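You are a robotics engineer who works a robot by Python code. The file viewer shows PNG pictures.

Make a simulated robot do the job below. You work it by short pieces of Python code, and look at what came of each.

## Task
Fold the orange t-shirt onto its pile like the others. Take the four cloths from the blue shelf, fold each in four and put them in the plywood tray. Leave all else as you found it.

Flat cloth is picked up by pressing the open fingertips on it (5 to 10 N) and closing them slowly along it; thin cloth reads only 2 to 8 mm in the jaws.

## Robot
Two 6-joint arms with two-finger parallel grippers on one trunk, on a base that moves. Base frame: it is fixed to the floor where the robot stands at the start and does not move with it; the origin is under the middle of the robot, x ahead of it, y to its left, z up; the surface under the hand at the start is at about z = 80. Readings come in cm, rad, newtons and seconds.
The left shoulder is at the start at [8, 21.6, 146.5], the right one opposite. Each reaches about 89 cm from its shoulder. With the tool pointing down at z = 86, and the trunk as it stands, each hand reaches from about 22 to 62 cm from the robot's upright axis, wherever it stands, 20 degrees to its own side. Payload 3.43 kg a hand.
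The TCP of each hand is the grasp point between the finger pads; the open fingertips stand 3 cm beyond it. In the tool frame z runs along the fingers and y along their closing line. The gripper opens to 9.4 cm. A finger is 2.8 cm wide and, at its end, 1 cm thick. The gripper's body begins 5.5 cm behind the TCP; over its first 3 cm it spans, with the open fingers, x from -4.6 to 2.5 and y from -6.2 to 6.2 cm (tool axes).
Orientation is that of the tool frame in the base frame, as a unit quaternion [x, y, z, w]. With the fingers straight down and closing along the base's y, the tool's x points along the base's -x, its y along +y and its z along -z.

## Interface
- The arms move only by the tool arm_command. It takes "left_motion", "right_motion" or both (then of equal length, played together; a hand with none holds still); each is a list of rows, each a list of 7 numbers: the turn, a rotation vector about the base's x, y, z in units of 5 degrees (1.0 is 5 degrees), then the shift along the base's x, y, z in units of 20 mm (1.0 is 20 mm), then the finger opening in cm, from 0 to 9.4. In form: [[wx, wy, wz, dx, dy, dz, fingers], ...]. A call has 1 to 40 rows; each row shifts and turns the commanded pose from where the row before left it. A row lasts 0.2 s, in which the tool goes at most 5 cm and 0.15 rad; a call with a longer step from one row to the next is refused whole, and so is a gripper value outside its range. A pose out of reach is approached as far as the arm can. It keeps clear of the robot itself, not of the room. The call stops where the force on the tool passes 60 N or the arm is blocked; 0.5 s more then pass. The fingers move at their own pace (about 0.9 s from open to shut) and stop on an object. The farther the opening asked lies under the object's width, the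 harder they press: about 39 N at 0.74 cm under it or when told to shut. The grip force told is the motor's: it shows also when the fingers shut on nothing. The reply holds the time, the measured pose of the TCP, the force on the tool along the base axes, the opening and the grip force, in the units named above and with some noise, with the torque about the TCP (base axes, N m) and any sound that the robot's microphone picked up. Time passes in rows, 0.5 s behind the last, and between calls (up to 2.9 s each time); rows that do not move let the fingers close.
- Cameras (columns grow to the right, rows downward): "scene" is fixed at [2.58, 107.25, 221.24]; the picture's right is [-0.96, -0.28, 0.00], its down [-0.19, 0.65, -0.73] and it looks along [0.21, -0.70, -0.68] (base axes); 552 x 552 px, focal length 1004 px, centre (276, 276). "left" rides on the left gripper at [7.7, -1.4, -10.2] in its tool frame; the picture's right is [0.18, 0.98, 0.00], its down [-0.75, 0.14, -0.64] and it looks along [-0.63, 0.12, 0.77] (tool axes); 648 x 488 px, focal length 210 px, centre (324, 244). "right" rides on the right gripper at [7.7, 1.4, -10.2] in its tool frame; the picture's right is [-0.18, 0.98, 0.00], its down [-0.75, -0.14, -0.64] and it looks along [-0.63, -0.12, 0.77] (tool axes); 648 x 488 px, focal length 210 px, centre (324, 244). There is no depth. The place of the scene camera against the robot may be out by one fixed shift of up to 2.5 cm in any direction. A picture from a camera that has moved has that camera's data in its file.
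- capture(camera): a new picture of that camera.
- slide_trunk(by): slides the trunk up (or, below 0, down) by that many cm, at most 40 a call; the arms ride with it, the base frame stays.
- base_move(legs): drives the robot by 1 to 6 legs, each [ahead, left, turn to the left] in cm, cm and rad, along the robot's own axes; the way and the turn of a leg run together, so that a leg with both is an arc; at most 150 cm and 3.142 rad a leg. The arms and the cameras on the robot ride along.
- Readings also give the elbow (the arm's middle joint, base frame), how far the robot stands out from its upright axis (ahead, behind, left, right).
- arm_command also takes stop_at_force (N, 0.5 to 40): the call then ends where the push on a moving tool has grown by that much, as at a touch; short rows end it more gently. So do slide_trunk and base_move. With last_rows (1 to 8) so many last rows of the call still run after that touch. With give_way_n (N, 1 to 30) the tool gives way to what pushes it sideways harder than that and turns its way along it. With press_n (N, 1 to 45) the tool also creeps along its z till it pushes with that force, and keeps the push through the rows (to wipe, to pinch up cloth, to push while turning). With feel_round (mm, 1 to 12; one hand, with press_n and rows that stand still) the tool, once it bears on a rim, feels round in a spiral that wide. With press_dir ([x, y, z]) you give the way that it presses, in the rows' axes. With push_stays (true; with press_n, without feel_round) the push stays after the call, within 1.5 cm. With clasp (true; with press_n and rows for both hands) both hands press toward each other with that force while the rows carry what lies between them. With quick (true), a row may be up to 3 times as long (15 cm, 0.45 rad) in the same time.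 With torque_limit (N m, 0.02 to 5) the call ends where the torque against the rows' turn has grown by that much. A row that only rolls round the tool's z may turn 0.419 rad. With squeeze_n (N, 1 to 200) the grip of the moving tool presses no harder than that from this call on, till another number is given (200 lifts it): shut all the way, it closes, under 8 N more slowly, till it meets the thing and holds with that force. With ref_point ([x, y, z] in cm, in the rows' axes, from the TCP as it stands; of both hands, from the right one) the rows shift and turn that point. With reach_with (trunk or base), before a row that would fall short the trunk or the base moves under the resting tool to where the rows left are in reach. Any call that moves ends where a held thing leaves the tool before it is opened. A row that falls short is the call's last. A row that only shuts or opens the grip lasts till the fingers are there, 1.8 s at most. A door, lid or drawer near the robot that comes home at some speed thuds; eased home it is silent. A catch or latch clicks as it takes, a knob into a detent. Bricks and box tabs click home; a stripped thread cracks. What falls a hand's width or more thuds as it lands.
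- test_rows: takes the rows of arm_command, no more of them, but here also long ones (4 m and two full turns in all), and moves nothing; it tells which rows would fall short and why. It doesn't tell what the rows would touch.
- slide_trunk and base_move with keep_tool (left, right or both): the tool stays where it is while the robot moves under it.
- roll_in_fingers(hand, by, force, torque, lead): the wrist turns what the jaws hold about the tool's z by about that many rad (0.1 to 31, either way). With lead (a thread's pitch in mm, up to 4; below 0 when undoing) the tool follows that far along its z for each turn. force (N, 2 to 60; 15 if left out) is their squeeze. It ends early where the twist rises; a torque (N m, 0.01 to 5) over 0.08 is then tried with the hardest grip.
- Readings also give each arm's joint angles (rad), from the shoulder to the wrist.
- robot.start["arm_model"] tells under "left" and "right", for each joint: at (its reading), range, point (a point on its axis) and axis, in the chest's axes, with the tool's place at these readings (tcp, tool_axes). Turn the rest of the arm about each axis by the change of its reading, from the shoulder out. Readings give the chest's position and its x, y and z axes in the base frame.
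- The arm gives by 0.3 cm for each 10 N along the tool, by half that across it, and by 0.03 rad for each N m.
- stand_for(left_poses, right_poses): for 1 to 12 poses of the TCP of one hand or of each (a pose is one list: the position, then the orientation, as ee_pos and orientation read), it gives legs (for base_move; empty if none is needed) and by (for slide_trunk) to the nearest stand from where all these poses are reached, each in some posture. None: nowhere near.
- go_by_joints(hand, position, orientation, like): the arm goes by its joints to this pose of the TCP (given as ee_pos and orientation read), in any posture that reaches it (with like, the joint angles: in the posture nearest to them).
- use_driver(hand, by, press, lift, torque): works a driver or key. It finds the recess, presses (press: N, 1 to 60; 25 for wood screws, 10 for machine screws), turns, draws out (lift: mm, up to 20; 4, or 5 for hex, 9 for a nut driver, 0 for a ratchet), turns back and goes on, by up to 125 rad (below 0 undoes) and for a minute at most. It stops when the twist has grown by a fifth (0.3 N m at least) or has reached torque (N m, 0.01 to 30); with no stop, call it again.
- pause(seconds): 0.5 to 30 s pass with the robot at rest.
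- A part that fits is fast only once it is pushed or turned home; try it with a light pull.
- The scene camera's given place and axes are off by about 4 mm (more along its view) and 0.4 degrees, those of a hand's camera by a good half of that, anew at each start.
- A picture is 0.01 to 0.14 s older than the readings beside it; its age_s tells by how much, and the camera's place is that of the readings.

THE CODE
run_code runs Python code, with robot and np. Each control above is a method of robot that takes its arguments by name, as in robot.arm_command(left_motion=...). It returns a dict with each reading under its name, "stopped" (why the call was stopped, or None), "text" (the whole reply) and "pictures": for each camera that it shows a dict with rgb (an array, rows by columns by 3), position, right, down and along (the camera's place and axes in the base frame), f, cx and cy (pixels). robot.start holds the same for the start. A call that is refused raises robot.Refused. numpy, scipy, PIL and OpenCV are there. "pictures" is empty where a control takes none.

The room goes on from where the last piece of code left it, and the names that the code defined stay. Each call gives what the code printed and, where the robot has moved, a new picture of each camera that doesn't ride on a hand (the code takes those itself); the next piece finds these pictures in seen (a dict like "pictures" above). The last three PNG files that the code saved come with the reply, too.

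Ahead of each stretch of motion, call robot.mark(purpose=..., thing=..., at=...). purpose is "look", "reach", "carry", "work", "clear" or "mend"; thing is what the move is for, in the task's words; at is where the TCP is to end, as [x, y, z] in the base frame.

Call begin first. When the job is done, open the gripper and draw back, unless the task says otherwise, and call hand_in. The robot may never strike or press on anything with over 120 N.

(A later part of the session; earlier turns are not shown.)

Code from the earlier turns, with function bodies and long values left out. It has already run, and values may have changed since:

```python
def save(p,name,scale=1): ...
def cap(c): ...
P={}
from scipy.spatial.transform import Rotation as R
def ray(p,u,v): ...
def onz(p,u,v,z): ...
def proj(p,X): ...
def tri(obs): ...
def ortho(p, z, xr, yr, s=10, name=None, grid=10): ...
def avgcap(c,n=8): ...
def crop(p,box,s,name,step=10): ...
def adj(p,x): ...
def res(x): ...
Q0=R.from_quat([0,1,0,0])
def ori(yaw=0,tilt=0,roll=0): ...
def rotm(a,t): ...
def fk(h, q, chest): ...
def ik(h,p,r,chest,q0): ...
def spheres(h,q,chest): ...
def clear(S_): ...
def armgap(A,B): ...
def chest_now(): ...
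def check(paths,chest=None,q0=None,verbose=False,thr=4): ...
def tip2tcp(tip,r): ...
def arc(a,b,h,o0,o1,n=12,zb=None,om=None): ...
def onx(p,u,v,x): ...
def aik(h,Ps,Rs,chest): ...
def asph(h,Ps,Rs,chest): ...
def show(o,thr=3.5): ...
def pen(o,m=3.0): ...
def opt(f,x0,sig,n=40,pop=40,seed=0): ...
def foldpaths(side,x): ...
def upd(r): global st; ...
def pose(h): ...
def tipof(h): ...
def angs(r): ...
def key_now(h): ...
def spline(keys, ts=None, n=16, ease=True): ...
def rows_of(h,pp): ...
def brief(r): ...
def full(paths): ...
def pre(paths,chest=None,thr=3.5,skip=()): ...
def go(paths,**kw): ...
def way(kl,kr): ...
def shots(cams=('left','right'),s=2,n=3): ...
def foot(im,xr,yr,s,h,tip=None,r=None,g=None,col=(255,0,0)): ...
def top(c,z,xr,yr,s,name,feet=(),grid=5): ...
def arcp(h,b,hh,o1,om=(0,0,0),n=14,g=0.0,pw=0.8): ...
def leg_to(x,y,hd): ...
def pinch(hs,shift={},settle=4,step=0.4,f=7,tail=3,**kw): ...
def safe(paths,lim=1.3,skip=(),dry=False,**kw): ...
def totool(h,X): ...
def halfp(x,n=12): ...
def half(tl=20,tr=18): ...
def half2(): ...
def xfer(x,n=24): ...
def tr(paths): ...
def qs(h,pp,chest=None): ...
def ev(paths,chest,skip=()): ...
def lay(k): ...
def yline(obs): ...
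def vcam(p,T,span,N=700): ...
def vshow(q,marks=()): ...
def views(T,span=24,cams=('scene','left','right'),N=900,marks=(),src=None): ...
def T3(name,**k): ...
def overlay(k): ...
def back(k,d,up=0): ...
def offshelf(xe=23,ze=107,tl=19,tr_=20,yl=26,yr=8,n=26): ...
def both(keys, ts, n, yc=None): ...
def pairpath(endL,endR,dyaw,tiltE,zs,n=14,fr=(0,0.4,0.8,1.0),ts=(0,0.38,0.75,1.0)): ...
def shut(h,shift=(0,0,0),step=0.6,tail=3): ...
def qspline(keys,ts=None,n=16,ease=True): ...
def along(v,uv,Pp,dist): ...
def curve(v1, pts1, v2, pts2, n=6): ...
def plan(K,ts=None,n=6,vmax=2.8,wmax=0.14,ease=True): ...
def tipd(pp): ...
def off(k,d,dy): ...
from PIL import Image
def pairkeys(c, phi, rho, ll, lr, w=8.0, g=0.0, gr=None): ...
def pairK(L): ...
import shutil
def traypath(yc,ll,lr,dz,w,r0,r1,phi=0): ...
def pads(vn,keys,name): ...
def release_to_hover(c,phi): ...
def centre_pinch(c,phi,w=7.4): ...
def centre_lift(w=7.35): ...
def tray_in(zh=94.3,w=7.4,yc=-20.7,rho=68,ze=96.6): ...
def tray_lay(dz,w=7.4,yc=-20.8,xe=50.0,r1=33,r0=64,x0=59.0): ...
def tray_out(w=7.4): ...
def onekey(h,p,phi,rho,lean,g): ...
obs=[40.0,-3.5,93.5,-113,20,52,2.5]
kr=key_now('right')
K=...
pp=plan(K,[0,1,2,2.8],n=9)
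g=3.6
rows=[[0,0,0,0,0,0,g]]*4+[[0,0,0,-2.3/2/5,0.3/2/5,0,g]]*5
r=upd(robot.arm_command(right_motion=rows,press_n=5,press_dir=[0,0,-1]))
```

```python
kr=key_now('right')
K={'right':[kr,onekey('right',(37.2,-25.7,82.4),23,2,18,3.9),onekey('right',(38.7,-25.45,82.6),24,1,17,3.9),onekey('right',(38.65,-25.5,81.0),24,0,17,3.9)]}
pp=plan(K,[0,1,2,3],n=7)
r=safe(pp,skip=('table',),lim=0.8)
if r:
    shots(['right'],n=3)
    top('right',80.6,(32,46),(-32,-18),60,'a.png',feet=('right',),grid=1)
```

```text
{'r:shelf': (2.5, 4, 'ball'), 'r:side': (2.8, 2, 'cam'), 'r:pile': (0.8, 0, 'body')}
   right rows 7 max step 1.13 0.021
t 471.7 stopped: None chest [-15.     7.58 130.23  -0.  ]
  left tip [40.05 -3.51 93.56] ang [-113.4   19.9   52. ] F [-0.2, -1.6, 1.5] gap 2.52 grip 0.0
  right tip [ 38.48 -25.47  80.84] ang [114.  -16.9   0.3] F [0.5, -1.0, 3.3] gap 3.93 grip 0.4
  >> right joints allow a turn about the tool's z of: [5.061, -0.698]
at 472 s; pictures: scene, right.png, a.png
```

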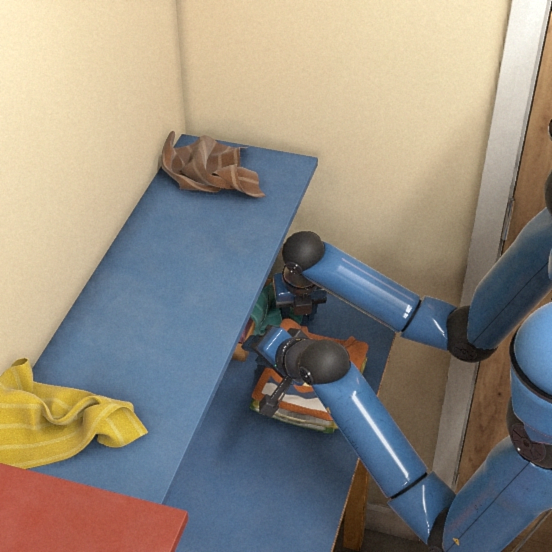

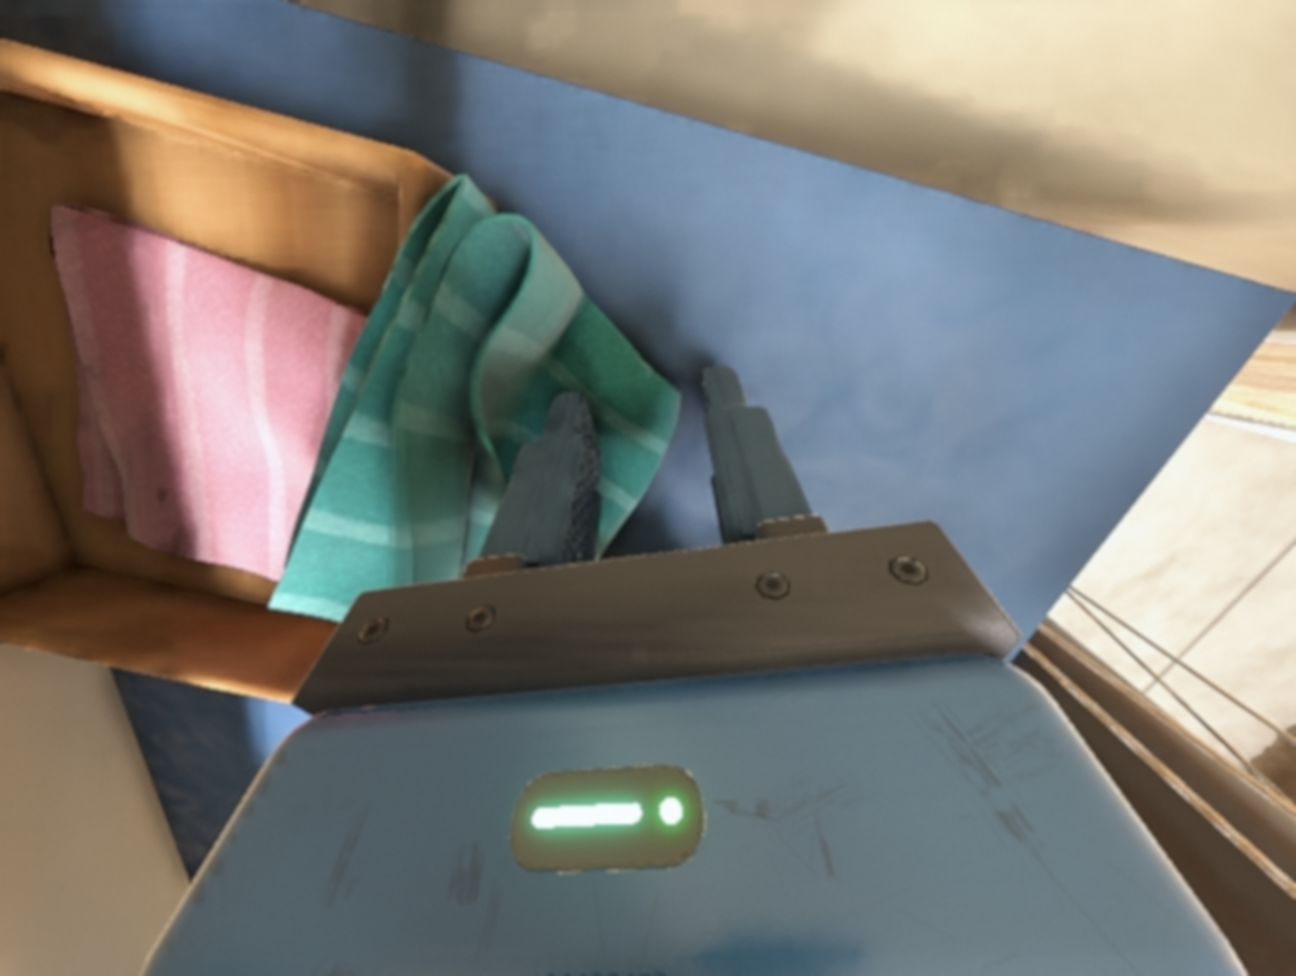

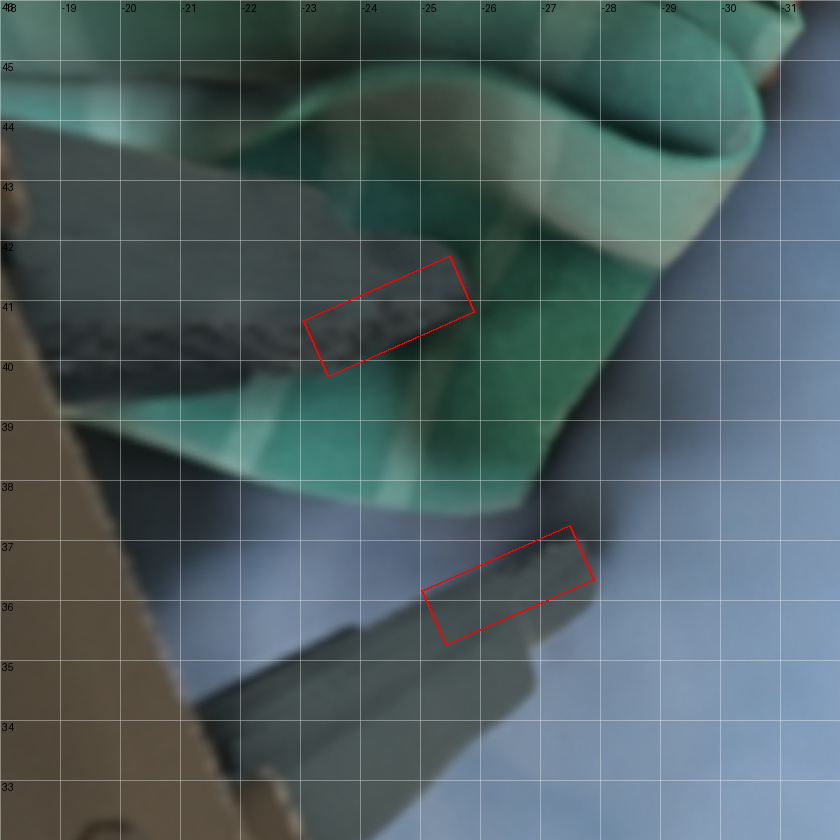

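```python
r=pinch(['right'],settle=3,step=0.35,f=6,press_dir=[0,0,-1],tail=4)
shots(['scene','left','right'],n=3)
views((39.5,-25.5,82),span=14)
```

```text
t 481.1 stopped: None chest [-15.04   7.58 130.22  -0.  ]
  left tip [40.02 -3.51 93.58] ang [-113.4   19.9   52.1] F [-0.1, -1.6, 1.5] gap 2.52 grip 0.0
  right tip [ 38.52 -25.48  80.79] ang [113.9 -17.    0.2] F [0.6, -0.9, 6.2] gap 0.0 grip 19.2
  >> right joints allow a turn about the tool's z of: [5.061, -0.698]
at 481 s; pictures: scene, a.png, b.png, c.png
```

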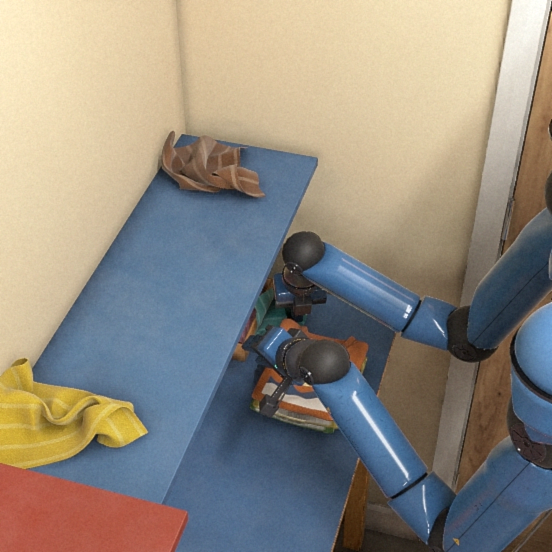

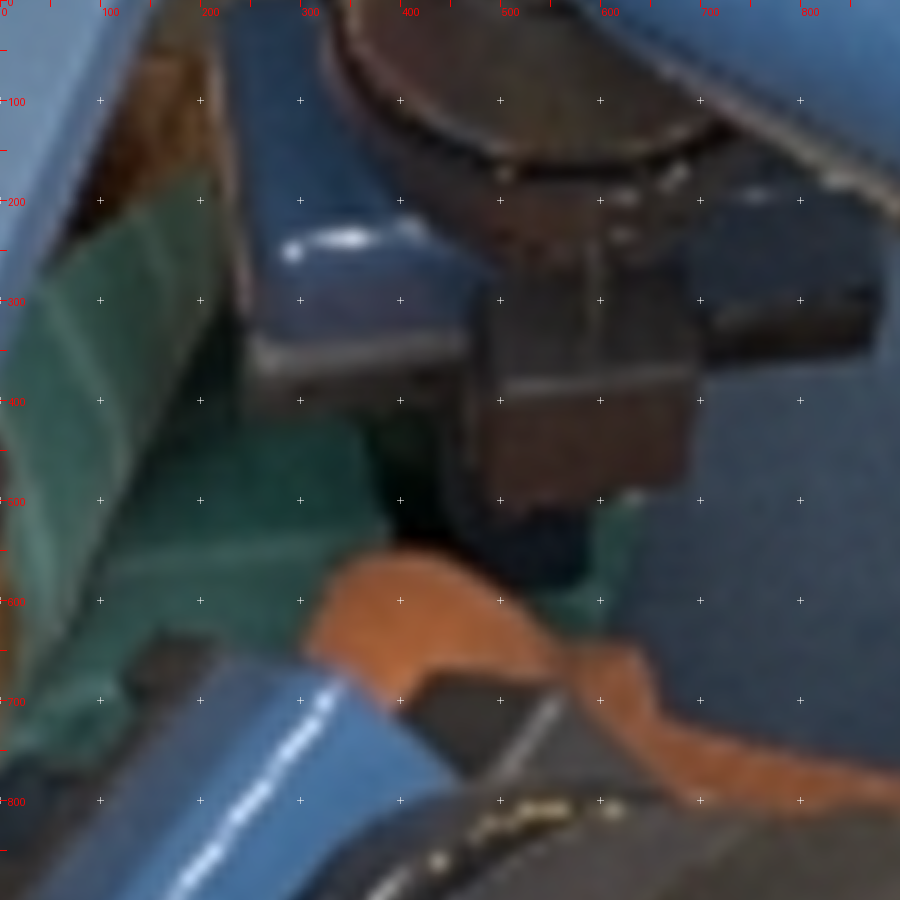

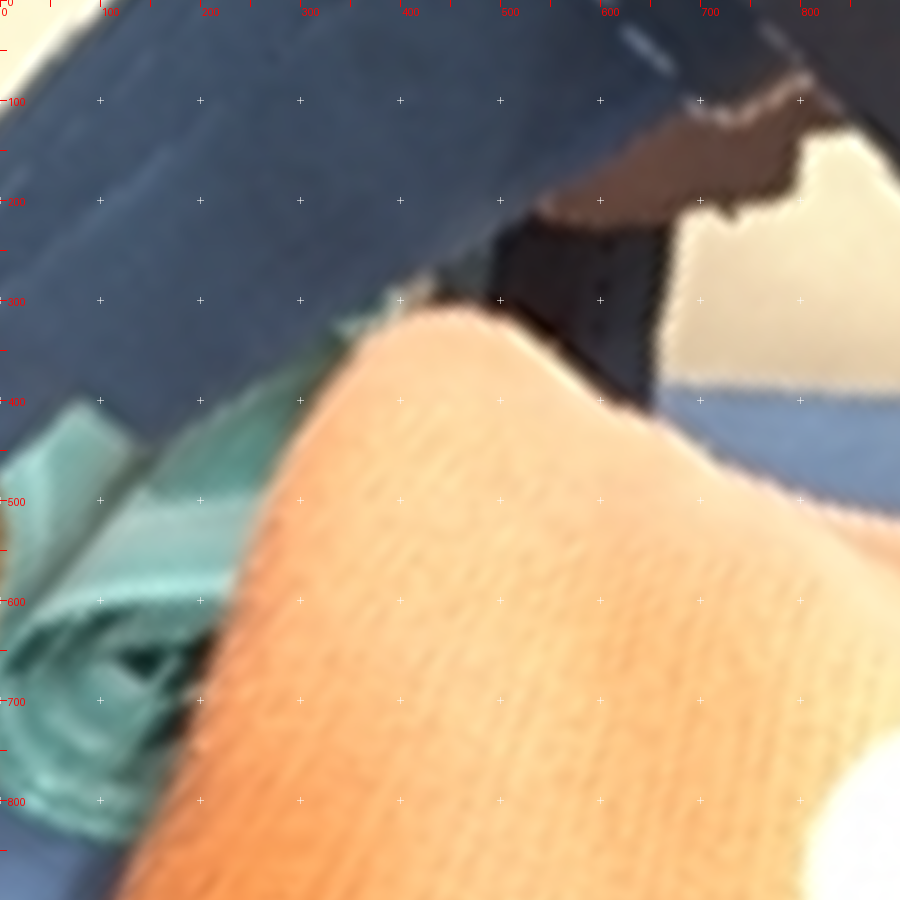

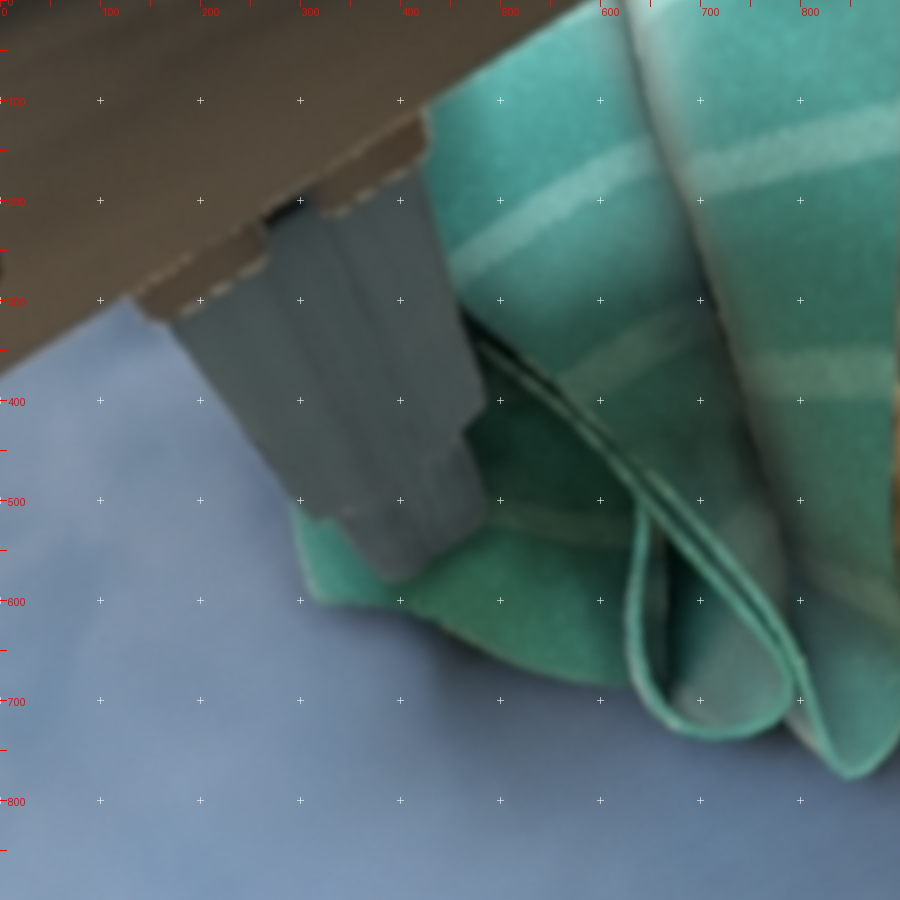

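```python
Image.fromarray(P['right']['rgb']).resize((1296,976),Image.LANCZOS).save('c.png')
views((42,-22,83),span=24,cams=('scene','left'))
```

```text
at 481 s; pictures: c.png, a.png, b.png
```

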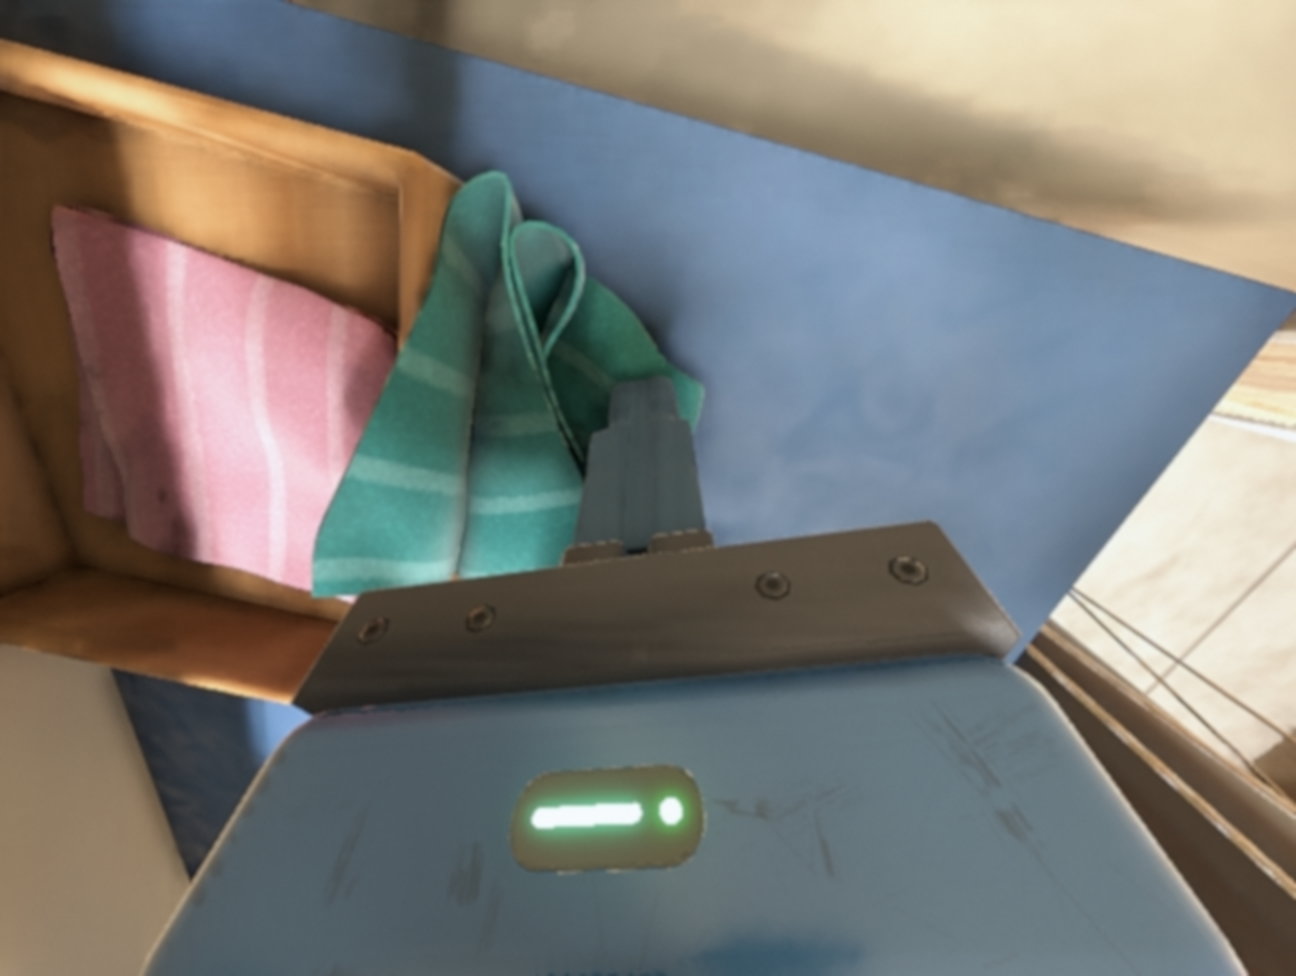

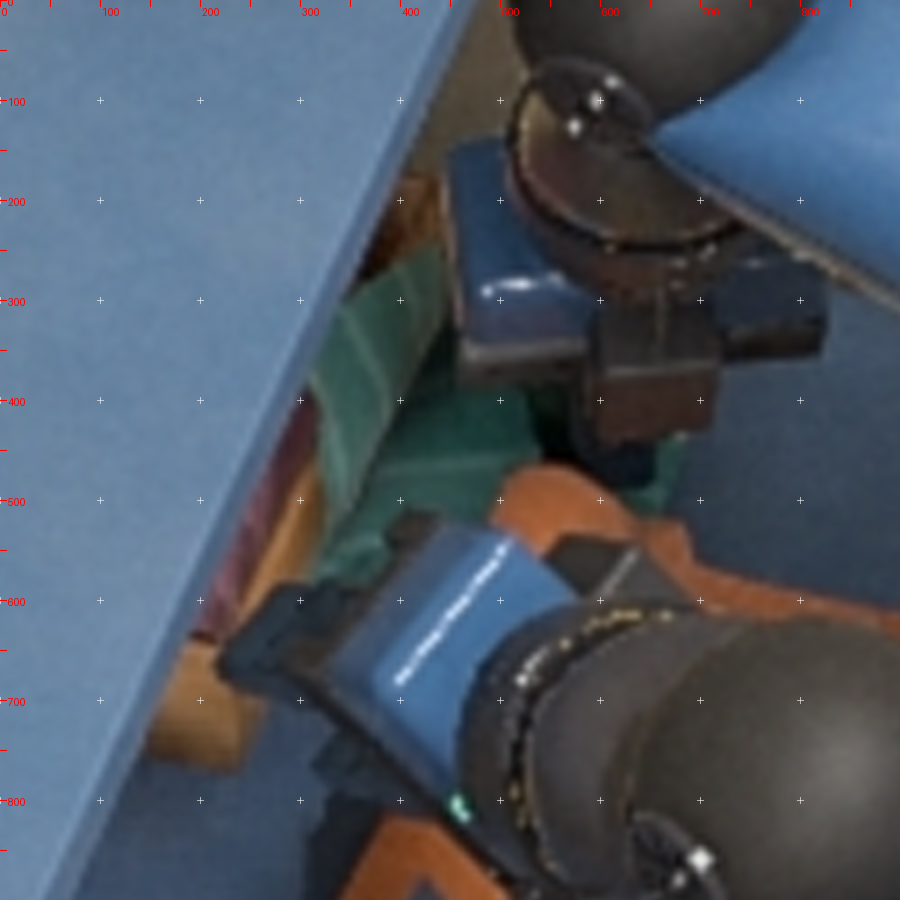

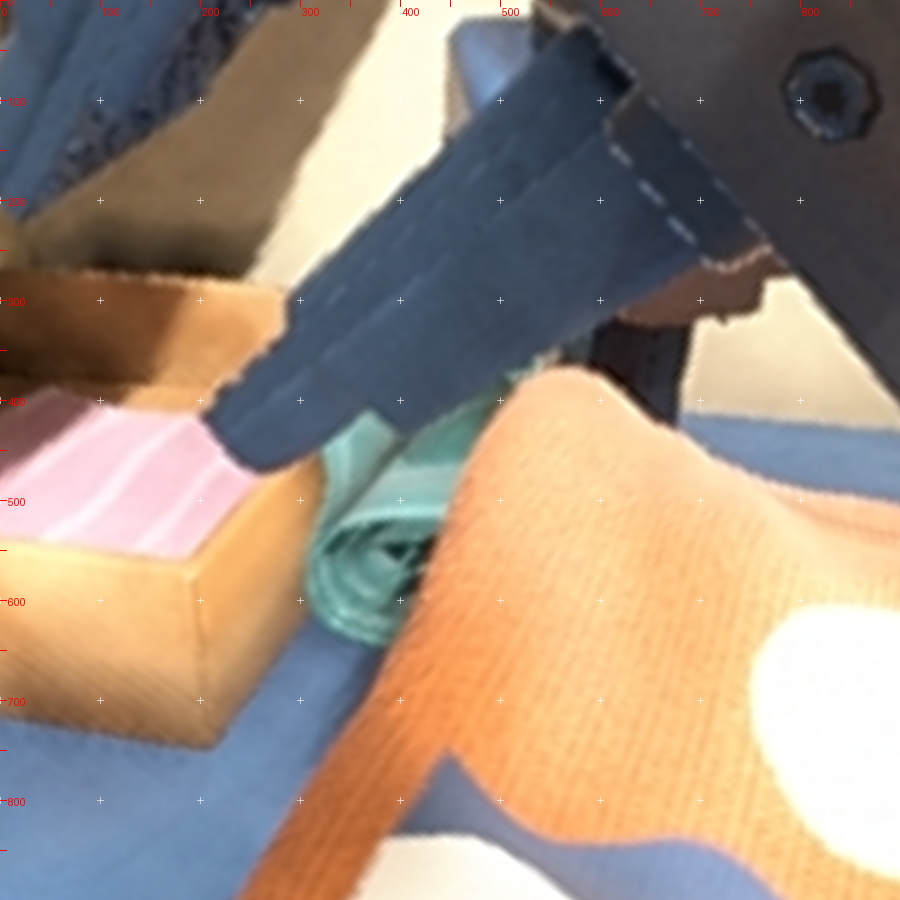

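```python
top('right',80.5,(32,46),(-32,-18),60,'a.png',feet=('right',),grid=1)
views((38.5,-25.5,81),span=12,cams=('right',)); shutil.copy('a.png','c.png')
top('right',80.5,(32,46),(-32,-18),60,'a.png',feet=('right',),grid=1)
for phi in (25,35):
  for lean in (6,9,12):
    k=onekey('right',(38.0,-25.8,80.7),phi,5,lean,4.6); k2=onekey('right',(38.0,-25.8,82.2),phi,5,lean,4.6)
    print(phi,lean,end=' '); show(ev({'right':qspline([k2,k],None,2),'left':qspline([obs,obs],None,2)},chest_now(),('table',)),4)
```

```text
25 6 {'r:joint': (3.2, 0, 'j6'), 'r:shelf': (2.1, 0, 'ball'), 'r:side': (-0.5, 0, 'cam'), 'r:pile': (2.7, 2, 'body')}
25 9 {'r:joint': (3.7, 0, 'j6'), 'r:shelf': (2.5, 0, 'ball'), 'r:side': (0.2, 0, 'cam'), 'r:pile': (2.2, 2, 'body')}
25 12 {'r:shelf': (2.9, 0, 'ball'), 'r:side': (0.9, 0, 'cam'), 'r:pile': (1.8, 2, 'body')}
35 6 {'r:joint': (3.2, 0, 'j6'), 'r:shelf': (2.2, 0, 'ball'), 'r:side': (-0.3, 0, 'cam'), 'r:pile': (2.8, 2, 'body')}
35 9 {'r:joint': (3.9, 0, 'j6'), 'r:shelf': (2.7, 0, 'ball'), 'r:side': (0.3, 0, 'cam'), 'r:pile': (2.4, 2, 'body')}
35 12 {'r:shelf': (3.2, 0, 'ball'), 'r:side': (0.9, 0, 'cam'), 'r:pile': (2.0, 2, 'body')}
at 481 s; pictures: c.png, a.png
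```

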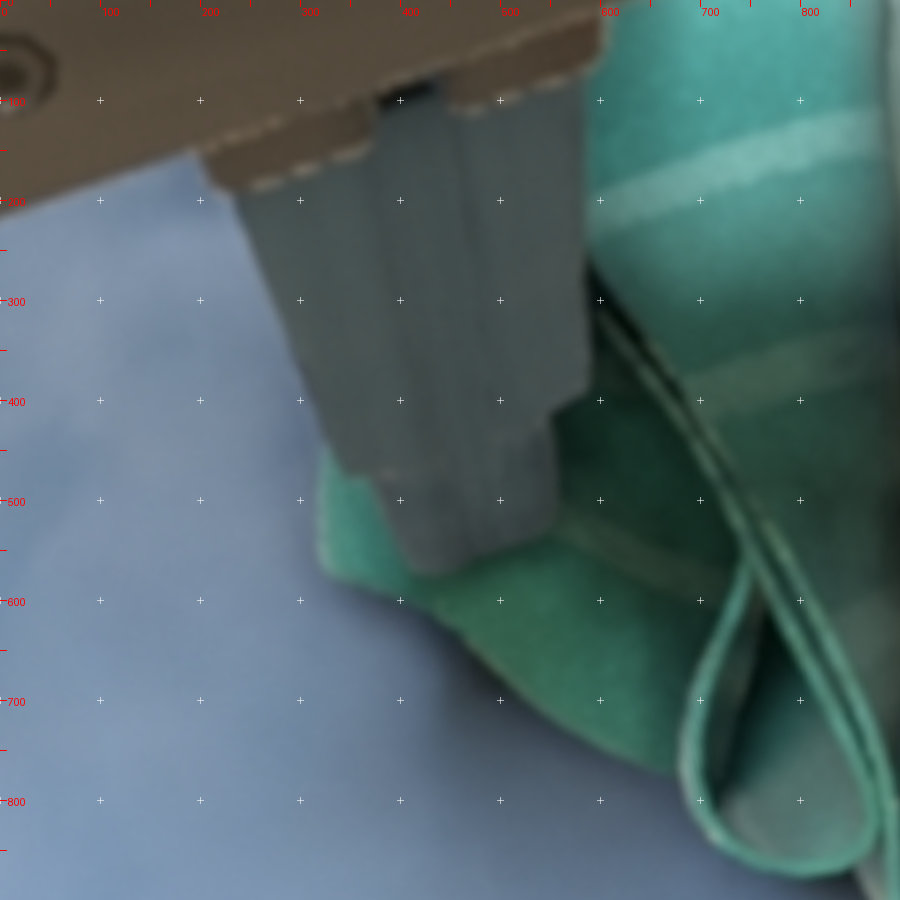

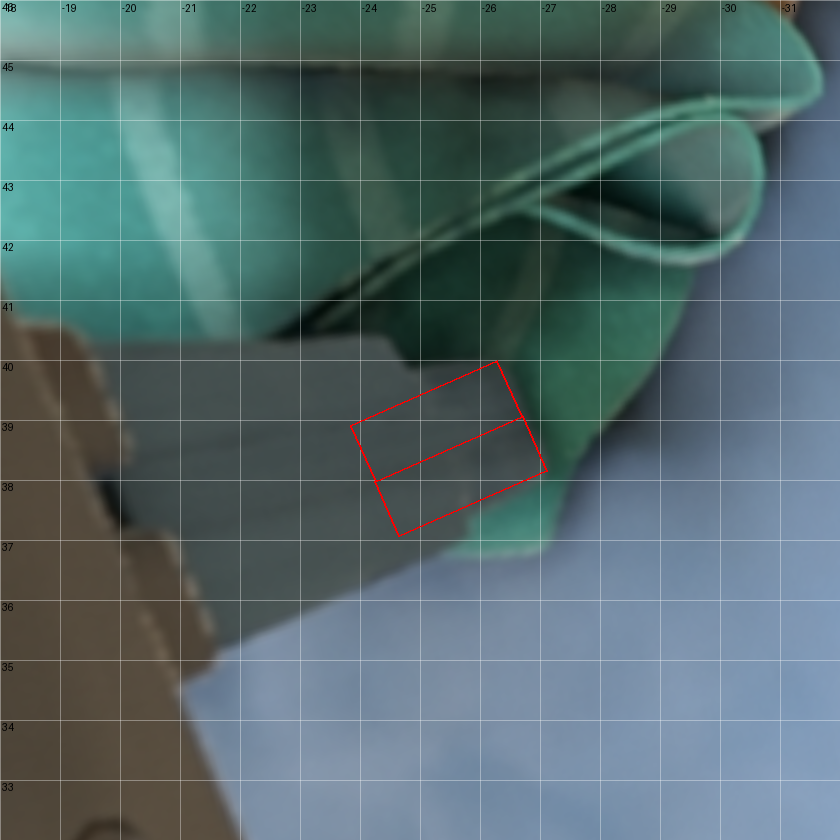

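```python
def wkey(p,yaw,dirv,g):
    # tool turned by yaw, then tipped the short way so that its z lies along dirv
    d=np.array(dirv,float); d/=np.linalg.norm(d); z=np.array([0,0,-1.]); ax=np.cross(z,d); s=np.linalg.norm(ax)
    T=R.from_rotvec(ax/s*np.arctan2(s,z@d)) if s>1e-9 else R.identity()
    return [*p,*angs(T*R.from_euler('z',yaw,degrees=True)*Q0),g]
def dv(head,ang): return [np.sin(np.radians(ang))*np.cos(np.radians(head)),np.sin(np.radians(ang))*np.sin(np.radians(head)),-np.cos(np.radians(ang))]
kr=key_now('right')
K={'right':[kr,wkey((37.6,-25.4,82.6),110,dv(-75,18),0),wkey((35,-25.2,83.3),72,dv(-75,16),1.5),wkey((34.2,-25.6,83.3),22,dv(-50,9),3),wkey((35,-26.2,83),-28,dv(0,5),4.3),wkey((37.6,-26.0,82.6),-63,dv(27,3),4.7)]}
pp=plan(K,[0,0.7,1.7,2.9,4.1,5.3],n=24,wmax=0.148)
robot.mark(purpose='mend',thing='green cloth',at=[float(v) for v in pp['right'][-1][0]])
safe(pp,skip=('table',),lim=0.9,dry=True)
```

```text
{'r:joint': (1.2, 24, 'j6'), 'r:shelf': (1.2, 37, 'ball'), 'r:side': (3.0, 0, 'cam'), 'r:pile': (1.0, 0, 'body')}
   right rows 37 max step 0.52 0.147
ok (dry)
at 481 s; pictures: scene
```

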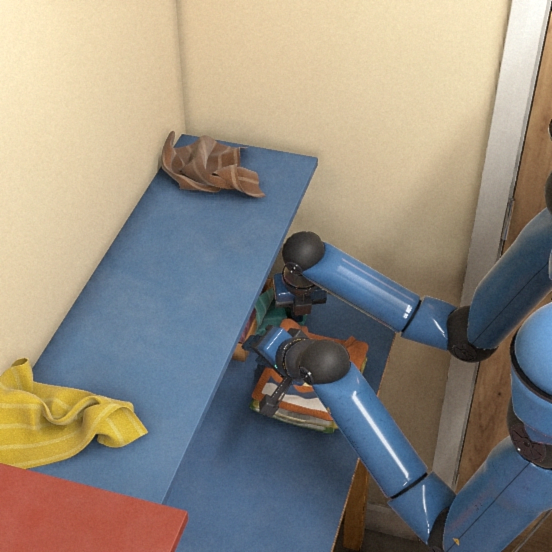

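```python
K={'right':[kr,wkey((37.4,-25.4,82.6),100,dv(-75,18),0),wkey((35,-25.2,83.0),66,dv(-75,15),1.5),wkey((34.2,-25.6,83.0),20,dv(-50,9),3),wkey((35,-26.2,82.6),-28,dv(0,5),4.3),wkey((37.6,-26.1,82.0),-63,dv(27,3),4.7)]}
pp=plan(K,[0,22,58,104,152,195],n=22,wmax=0.148,ease=False)
r=safe(pp,skip=('table',),lim=0.9)
if r:
    shots(['scene','left','right'],n=3)
    views((39,-25.5,81.5),span=14,cams=('scene','left','right'))
    top('right',80.6,(32,46),(-32,-18),60,'b.png',feet=('right',),grid=1)
```

```text
{'r:joint': (1.4, 17, 'j6'), 'r:shelf': (1.7, 25, 'ball'), 'r:side': (3.0, 0, 'cam'), 'r:pile': (1.0, 0, 'body')}
   right rows 25 max step 0.89 0.147
t 486.6 stopped: None chest [-14.96   7.54 130.22  -0.  ]
  left tip [40.08 -3.54 93.53] ang [-113.4   19.9   52. ] F [-0.2, -0.8, 2.1] gap 2.52 grip 0.1
  right tip [ 37.63 -26.14  81.76] ang [-62.8   0.1   3.1] F [0.0, -1.0, -0.5] gap 4.62 grip 0.0
  >> right joints allow a turn about the tool's z of: [2.094, -3.84]
at 487 s; pictures: scene, a.png, c.png, b.png
```

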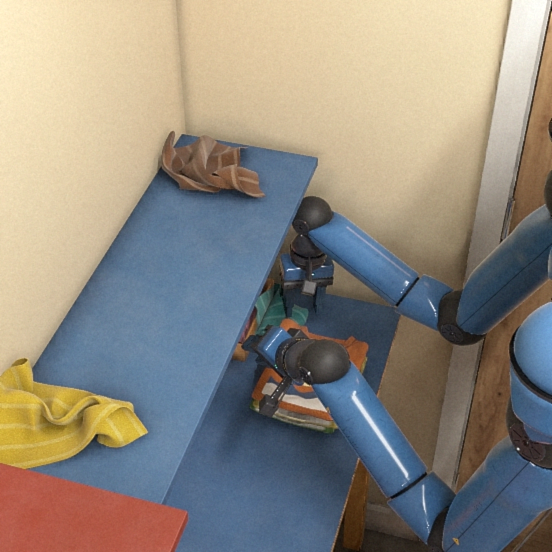

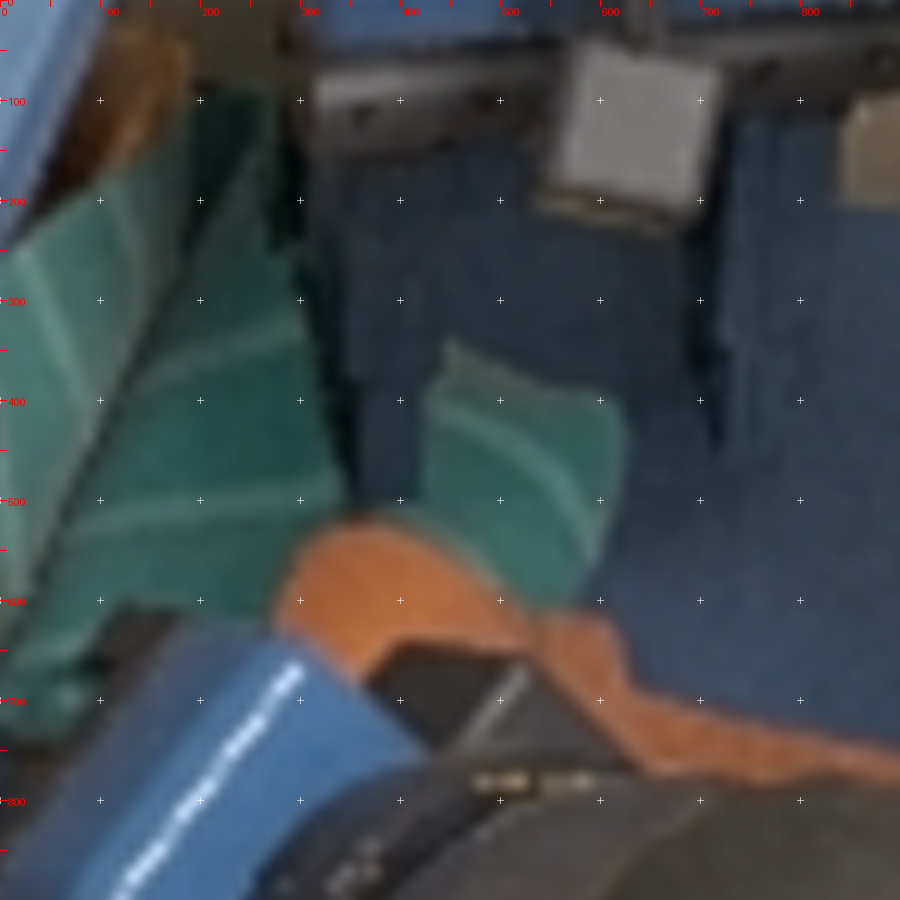

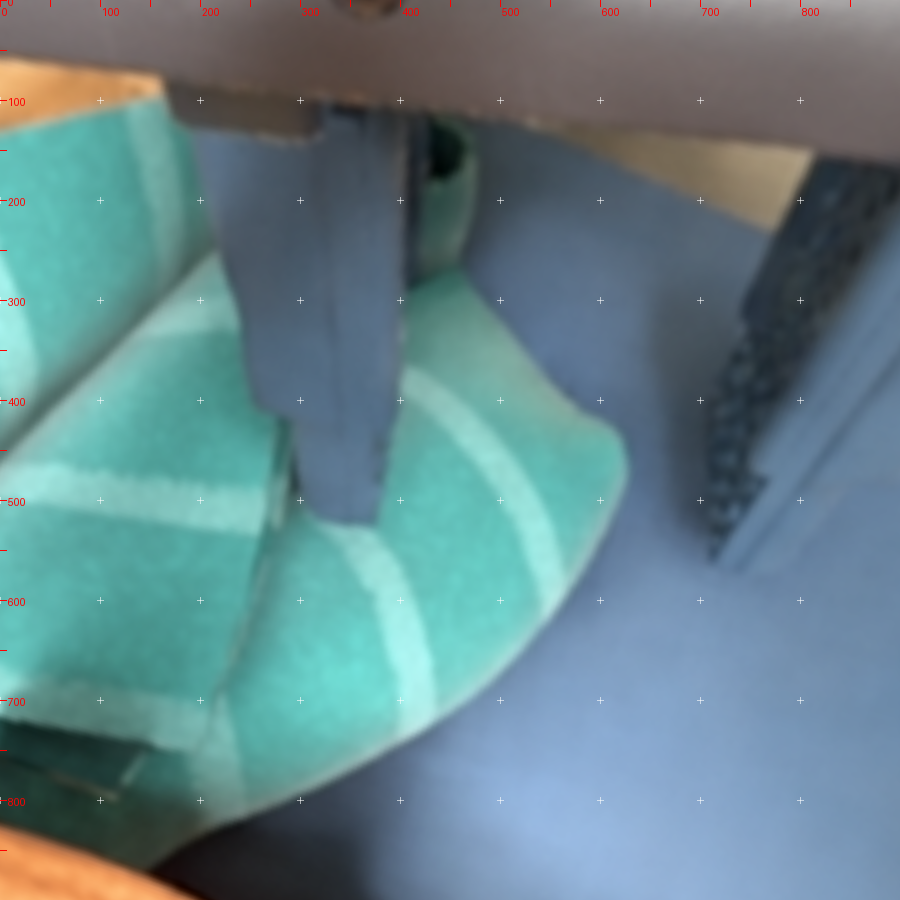

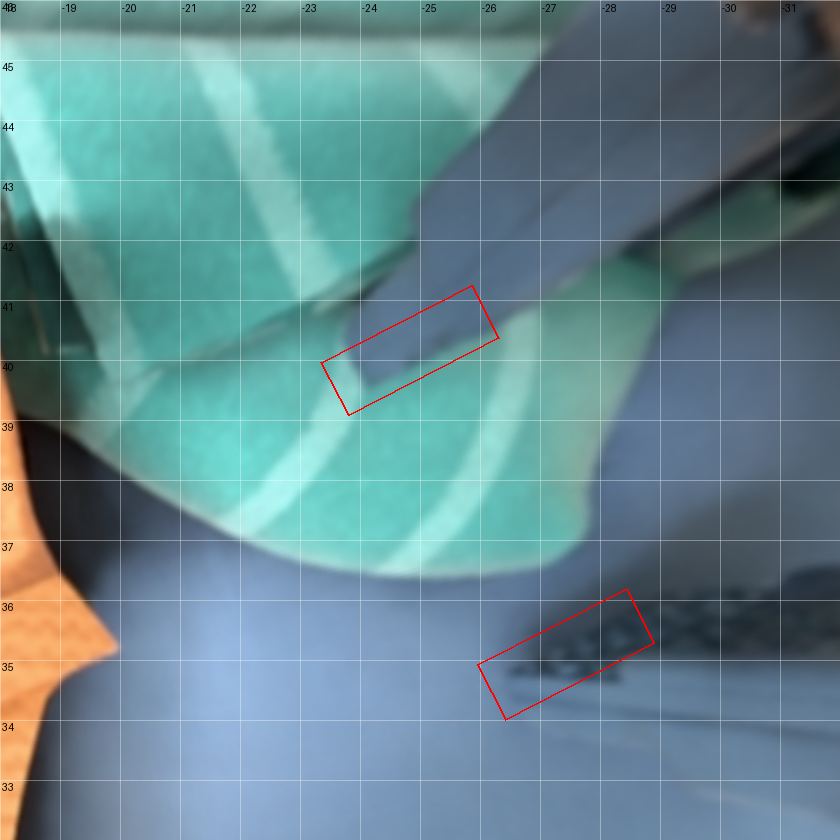

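```python
kr=key_now('right')
k=wkey((37.7,-26.05,80.75),-63,dv(27,2.6),4.7)
pp=plan({'right':[kr,k]},None,n=3)
r=safe(pp,skip=('table',),lim=0.9)
if r:
    r=pinch(['right'],shift={'right':[1.9,0.97,0]},settle=3,step=0.35,f=8,press_dir=[0,0,-1],tail=4)
    shots(['scene','left','right'],n=3)
    views((39.6,-25,81.5),span=14)
```

```text
{'r:joint': (1.9, 0, 'j6'), 'r:shelf': (2.0, 0, 'ball'), 'r:side': (3.2, 0, 'body')}
   right rows 3 max step 0.43 0.004
t 487.5 stopped: None chest [-14.97   7.55 130.22  -0.  ]
  left tip [40.07 -3.53 93.54] ang [-113.4   19.9   52. ] F [-0.2, -0.7, 2.1] gap 2.52 grip 0.1
  right tip [ 37.69 -26.05  80.78] ang [-62.8   0.    2.6] F [0.6, -0.7, 0.0] gap 4.62 grip 0.0
  >> right joints allow a turn about the tool's z of: [2.094, -3.84]
t 491.5 stopped: None chest [-15.12   7.6  130.22  -0.  ]
  left tip [39.96 -3.5  93.62] ang [-113.4   19.9   52.1] F [-0.7, -0.5, 1.7] gap 2.52 grip 0.1
  right tip [ 39.58 -25.14  80.34] ang [-63.2   0.2   2.5] F [-2.0, -1.6, 8.5] gap 0.84 grip 8.5
  >> right joints allow a turn about the tool's z of: [2.094, -3.84]
at 492 s; pictures: scene, a.png, b.png, c.png
```

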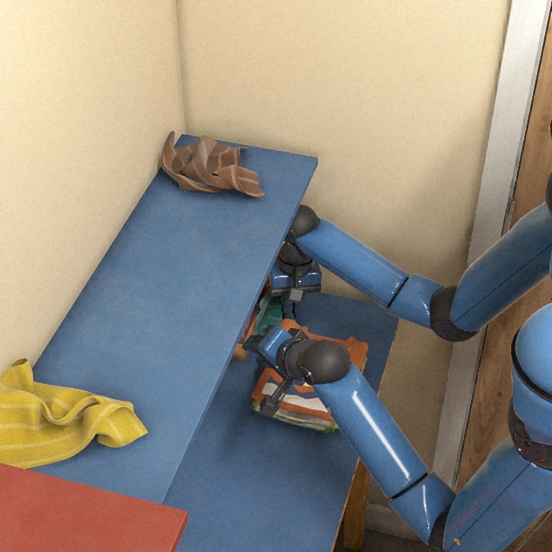

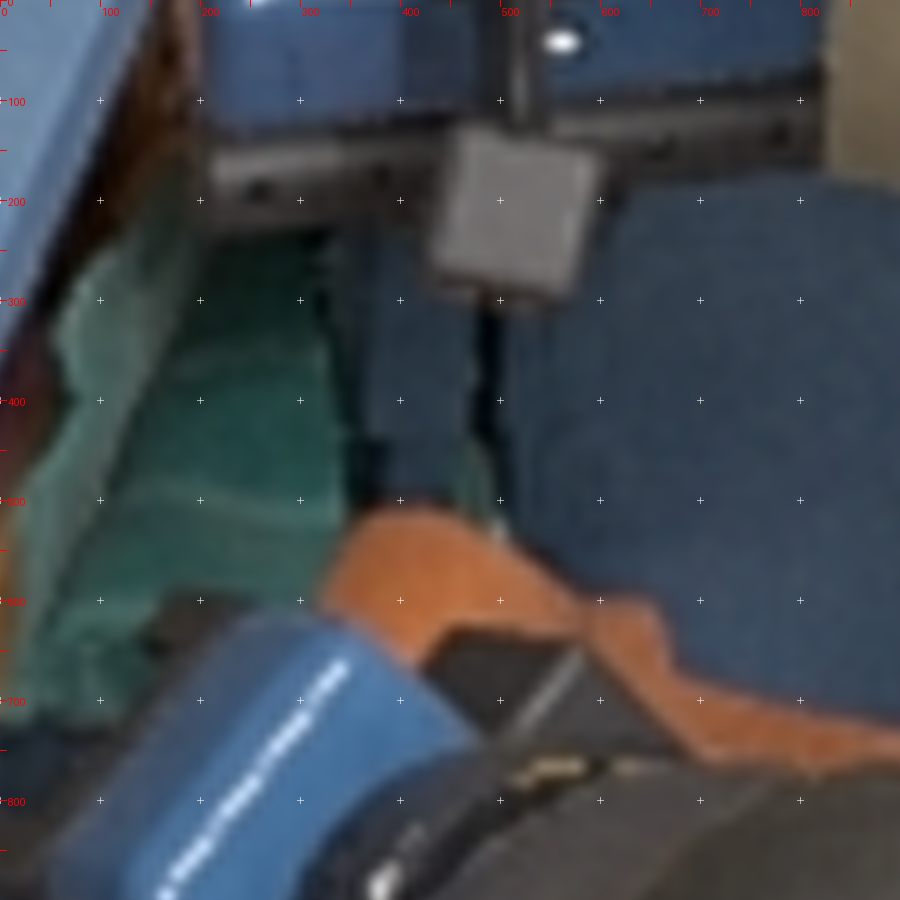

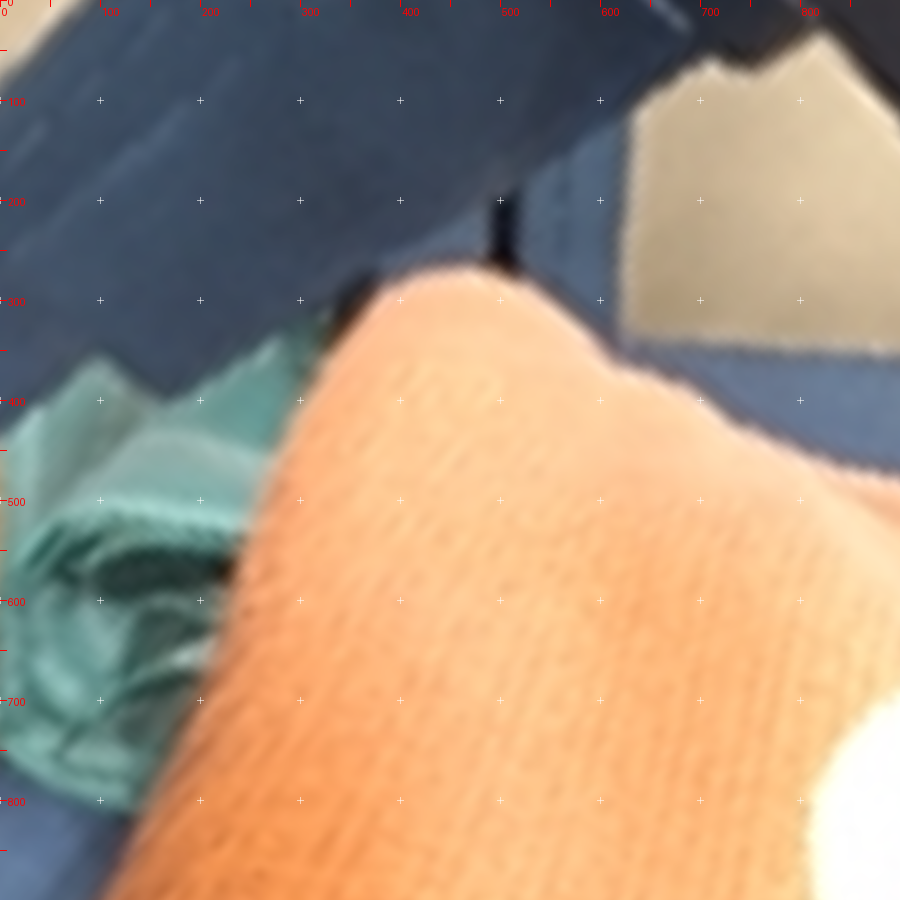

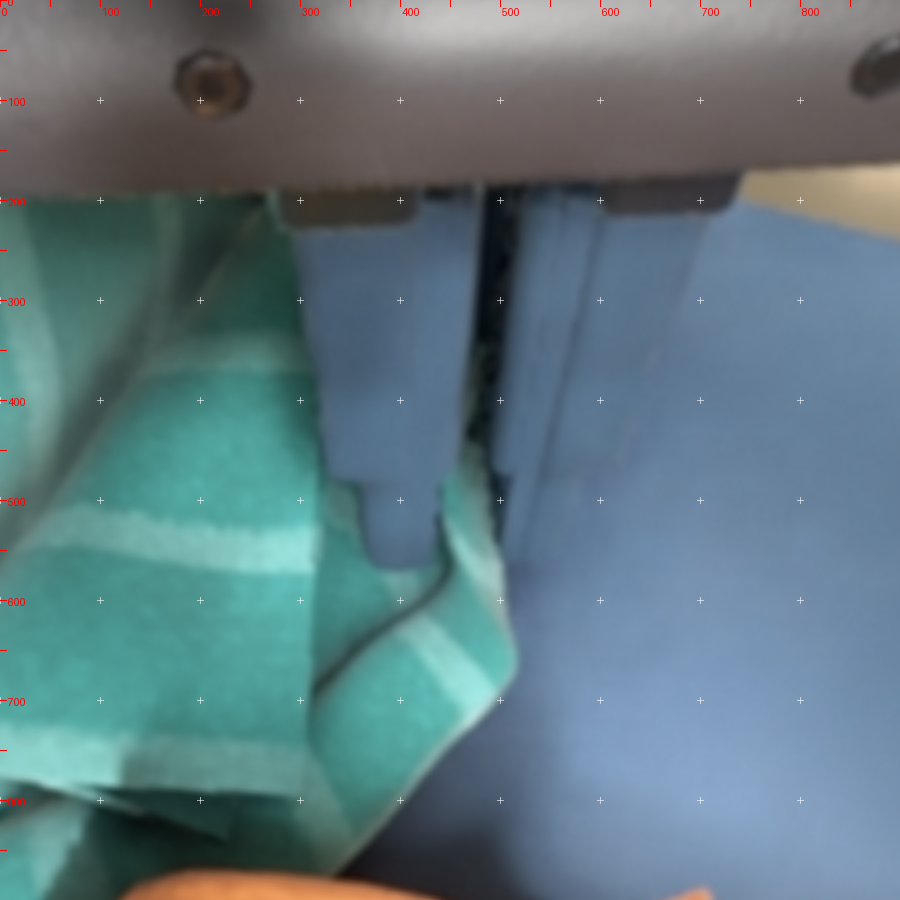

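```python
kr=key_now('right'); kl=key_now('left')
def rk(p,phi,rho,g=0,lean=0): 
    r_=R.from_euler('z',phi,degrees=True)*R.from_euler('y',-rho,degrees=True)*R.from_euler('x',-lean,degrees=True)*R.from_euler('z',-90,degrees=True)*Q0
    return [*p,*angs(r_),g]
o2=[39,7,92.5,-120,24,52,2.5]
K={'right':[kr,rk((39.2,-25.1,82.0),25,8),rk((38.8,-24.7,86.5),18,26),rk((40.5,-24.2,92.5),6,48),rk((44,-23.5,98.3),-10,72)],'left':[kl,o2]}
pp=plan(K,{'right':[0,0.9,2,3.2,4.6],'left':[0,4.6]},n=16,vmax=2.4)
robot.mark(purpose='mend',thing='green cloth',at=[float(v) for v in pp['right'][-1][0]])
r=safe(pp,skip=('table',),lim=1.0)
if r:
    shots(['scene','left','right'],n=3)
    views((46,-23,91),span=26)
```

```text
{'r:joint': (3.0, 2, 'j6'), 'r:shelf': (1.8, 5, 'ball'), 'r:side': (2.8, 8, 'ball')}
   right rows 17 max step 1.66 0.133
   left rows 17 max step 0.84 0.011
t 495.6 stopped: None chest [-15.     7.54 130.22  -0.  ]
  left tip [39.06  6.99 92.43] ang [-119.7   24.1   51.8] F [-1.1, -1.1, 1.8] gap 2.52 grip 0.0
  right tip [ 44.01 -23.47  97.94] ang [-99.8   0.2  72.3] F [1.3, -2.0, -2.9] gap 0.33 grip 33.9
  >> left joints allow a turn about the tool's z of: [1.396, -4.538]
  >> right joints allow a turn about the tool's z of: [1.396, -4.538]
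at 497 s; pictures: scene, a.png, b.png, c.png
```

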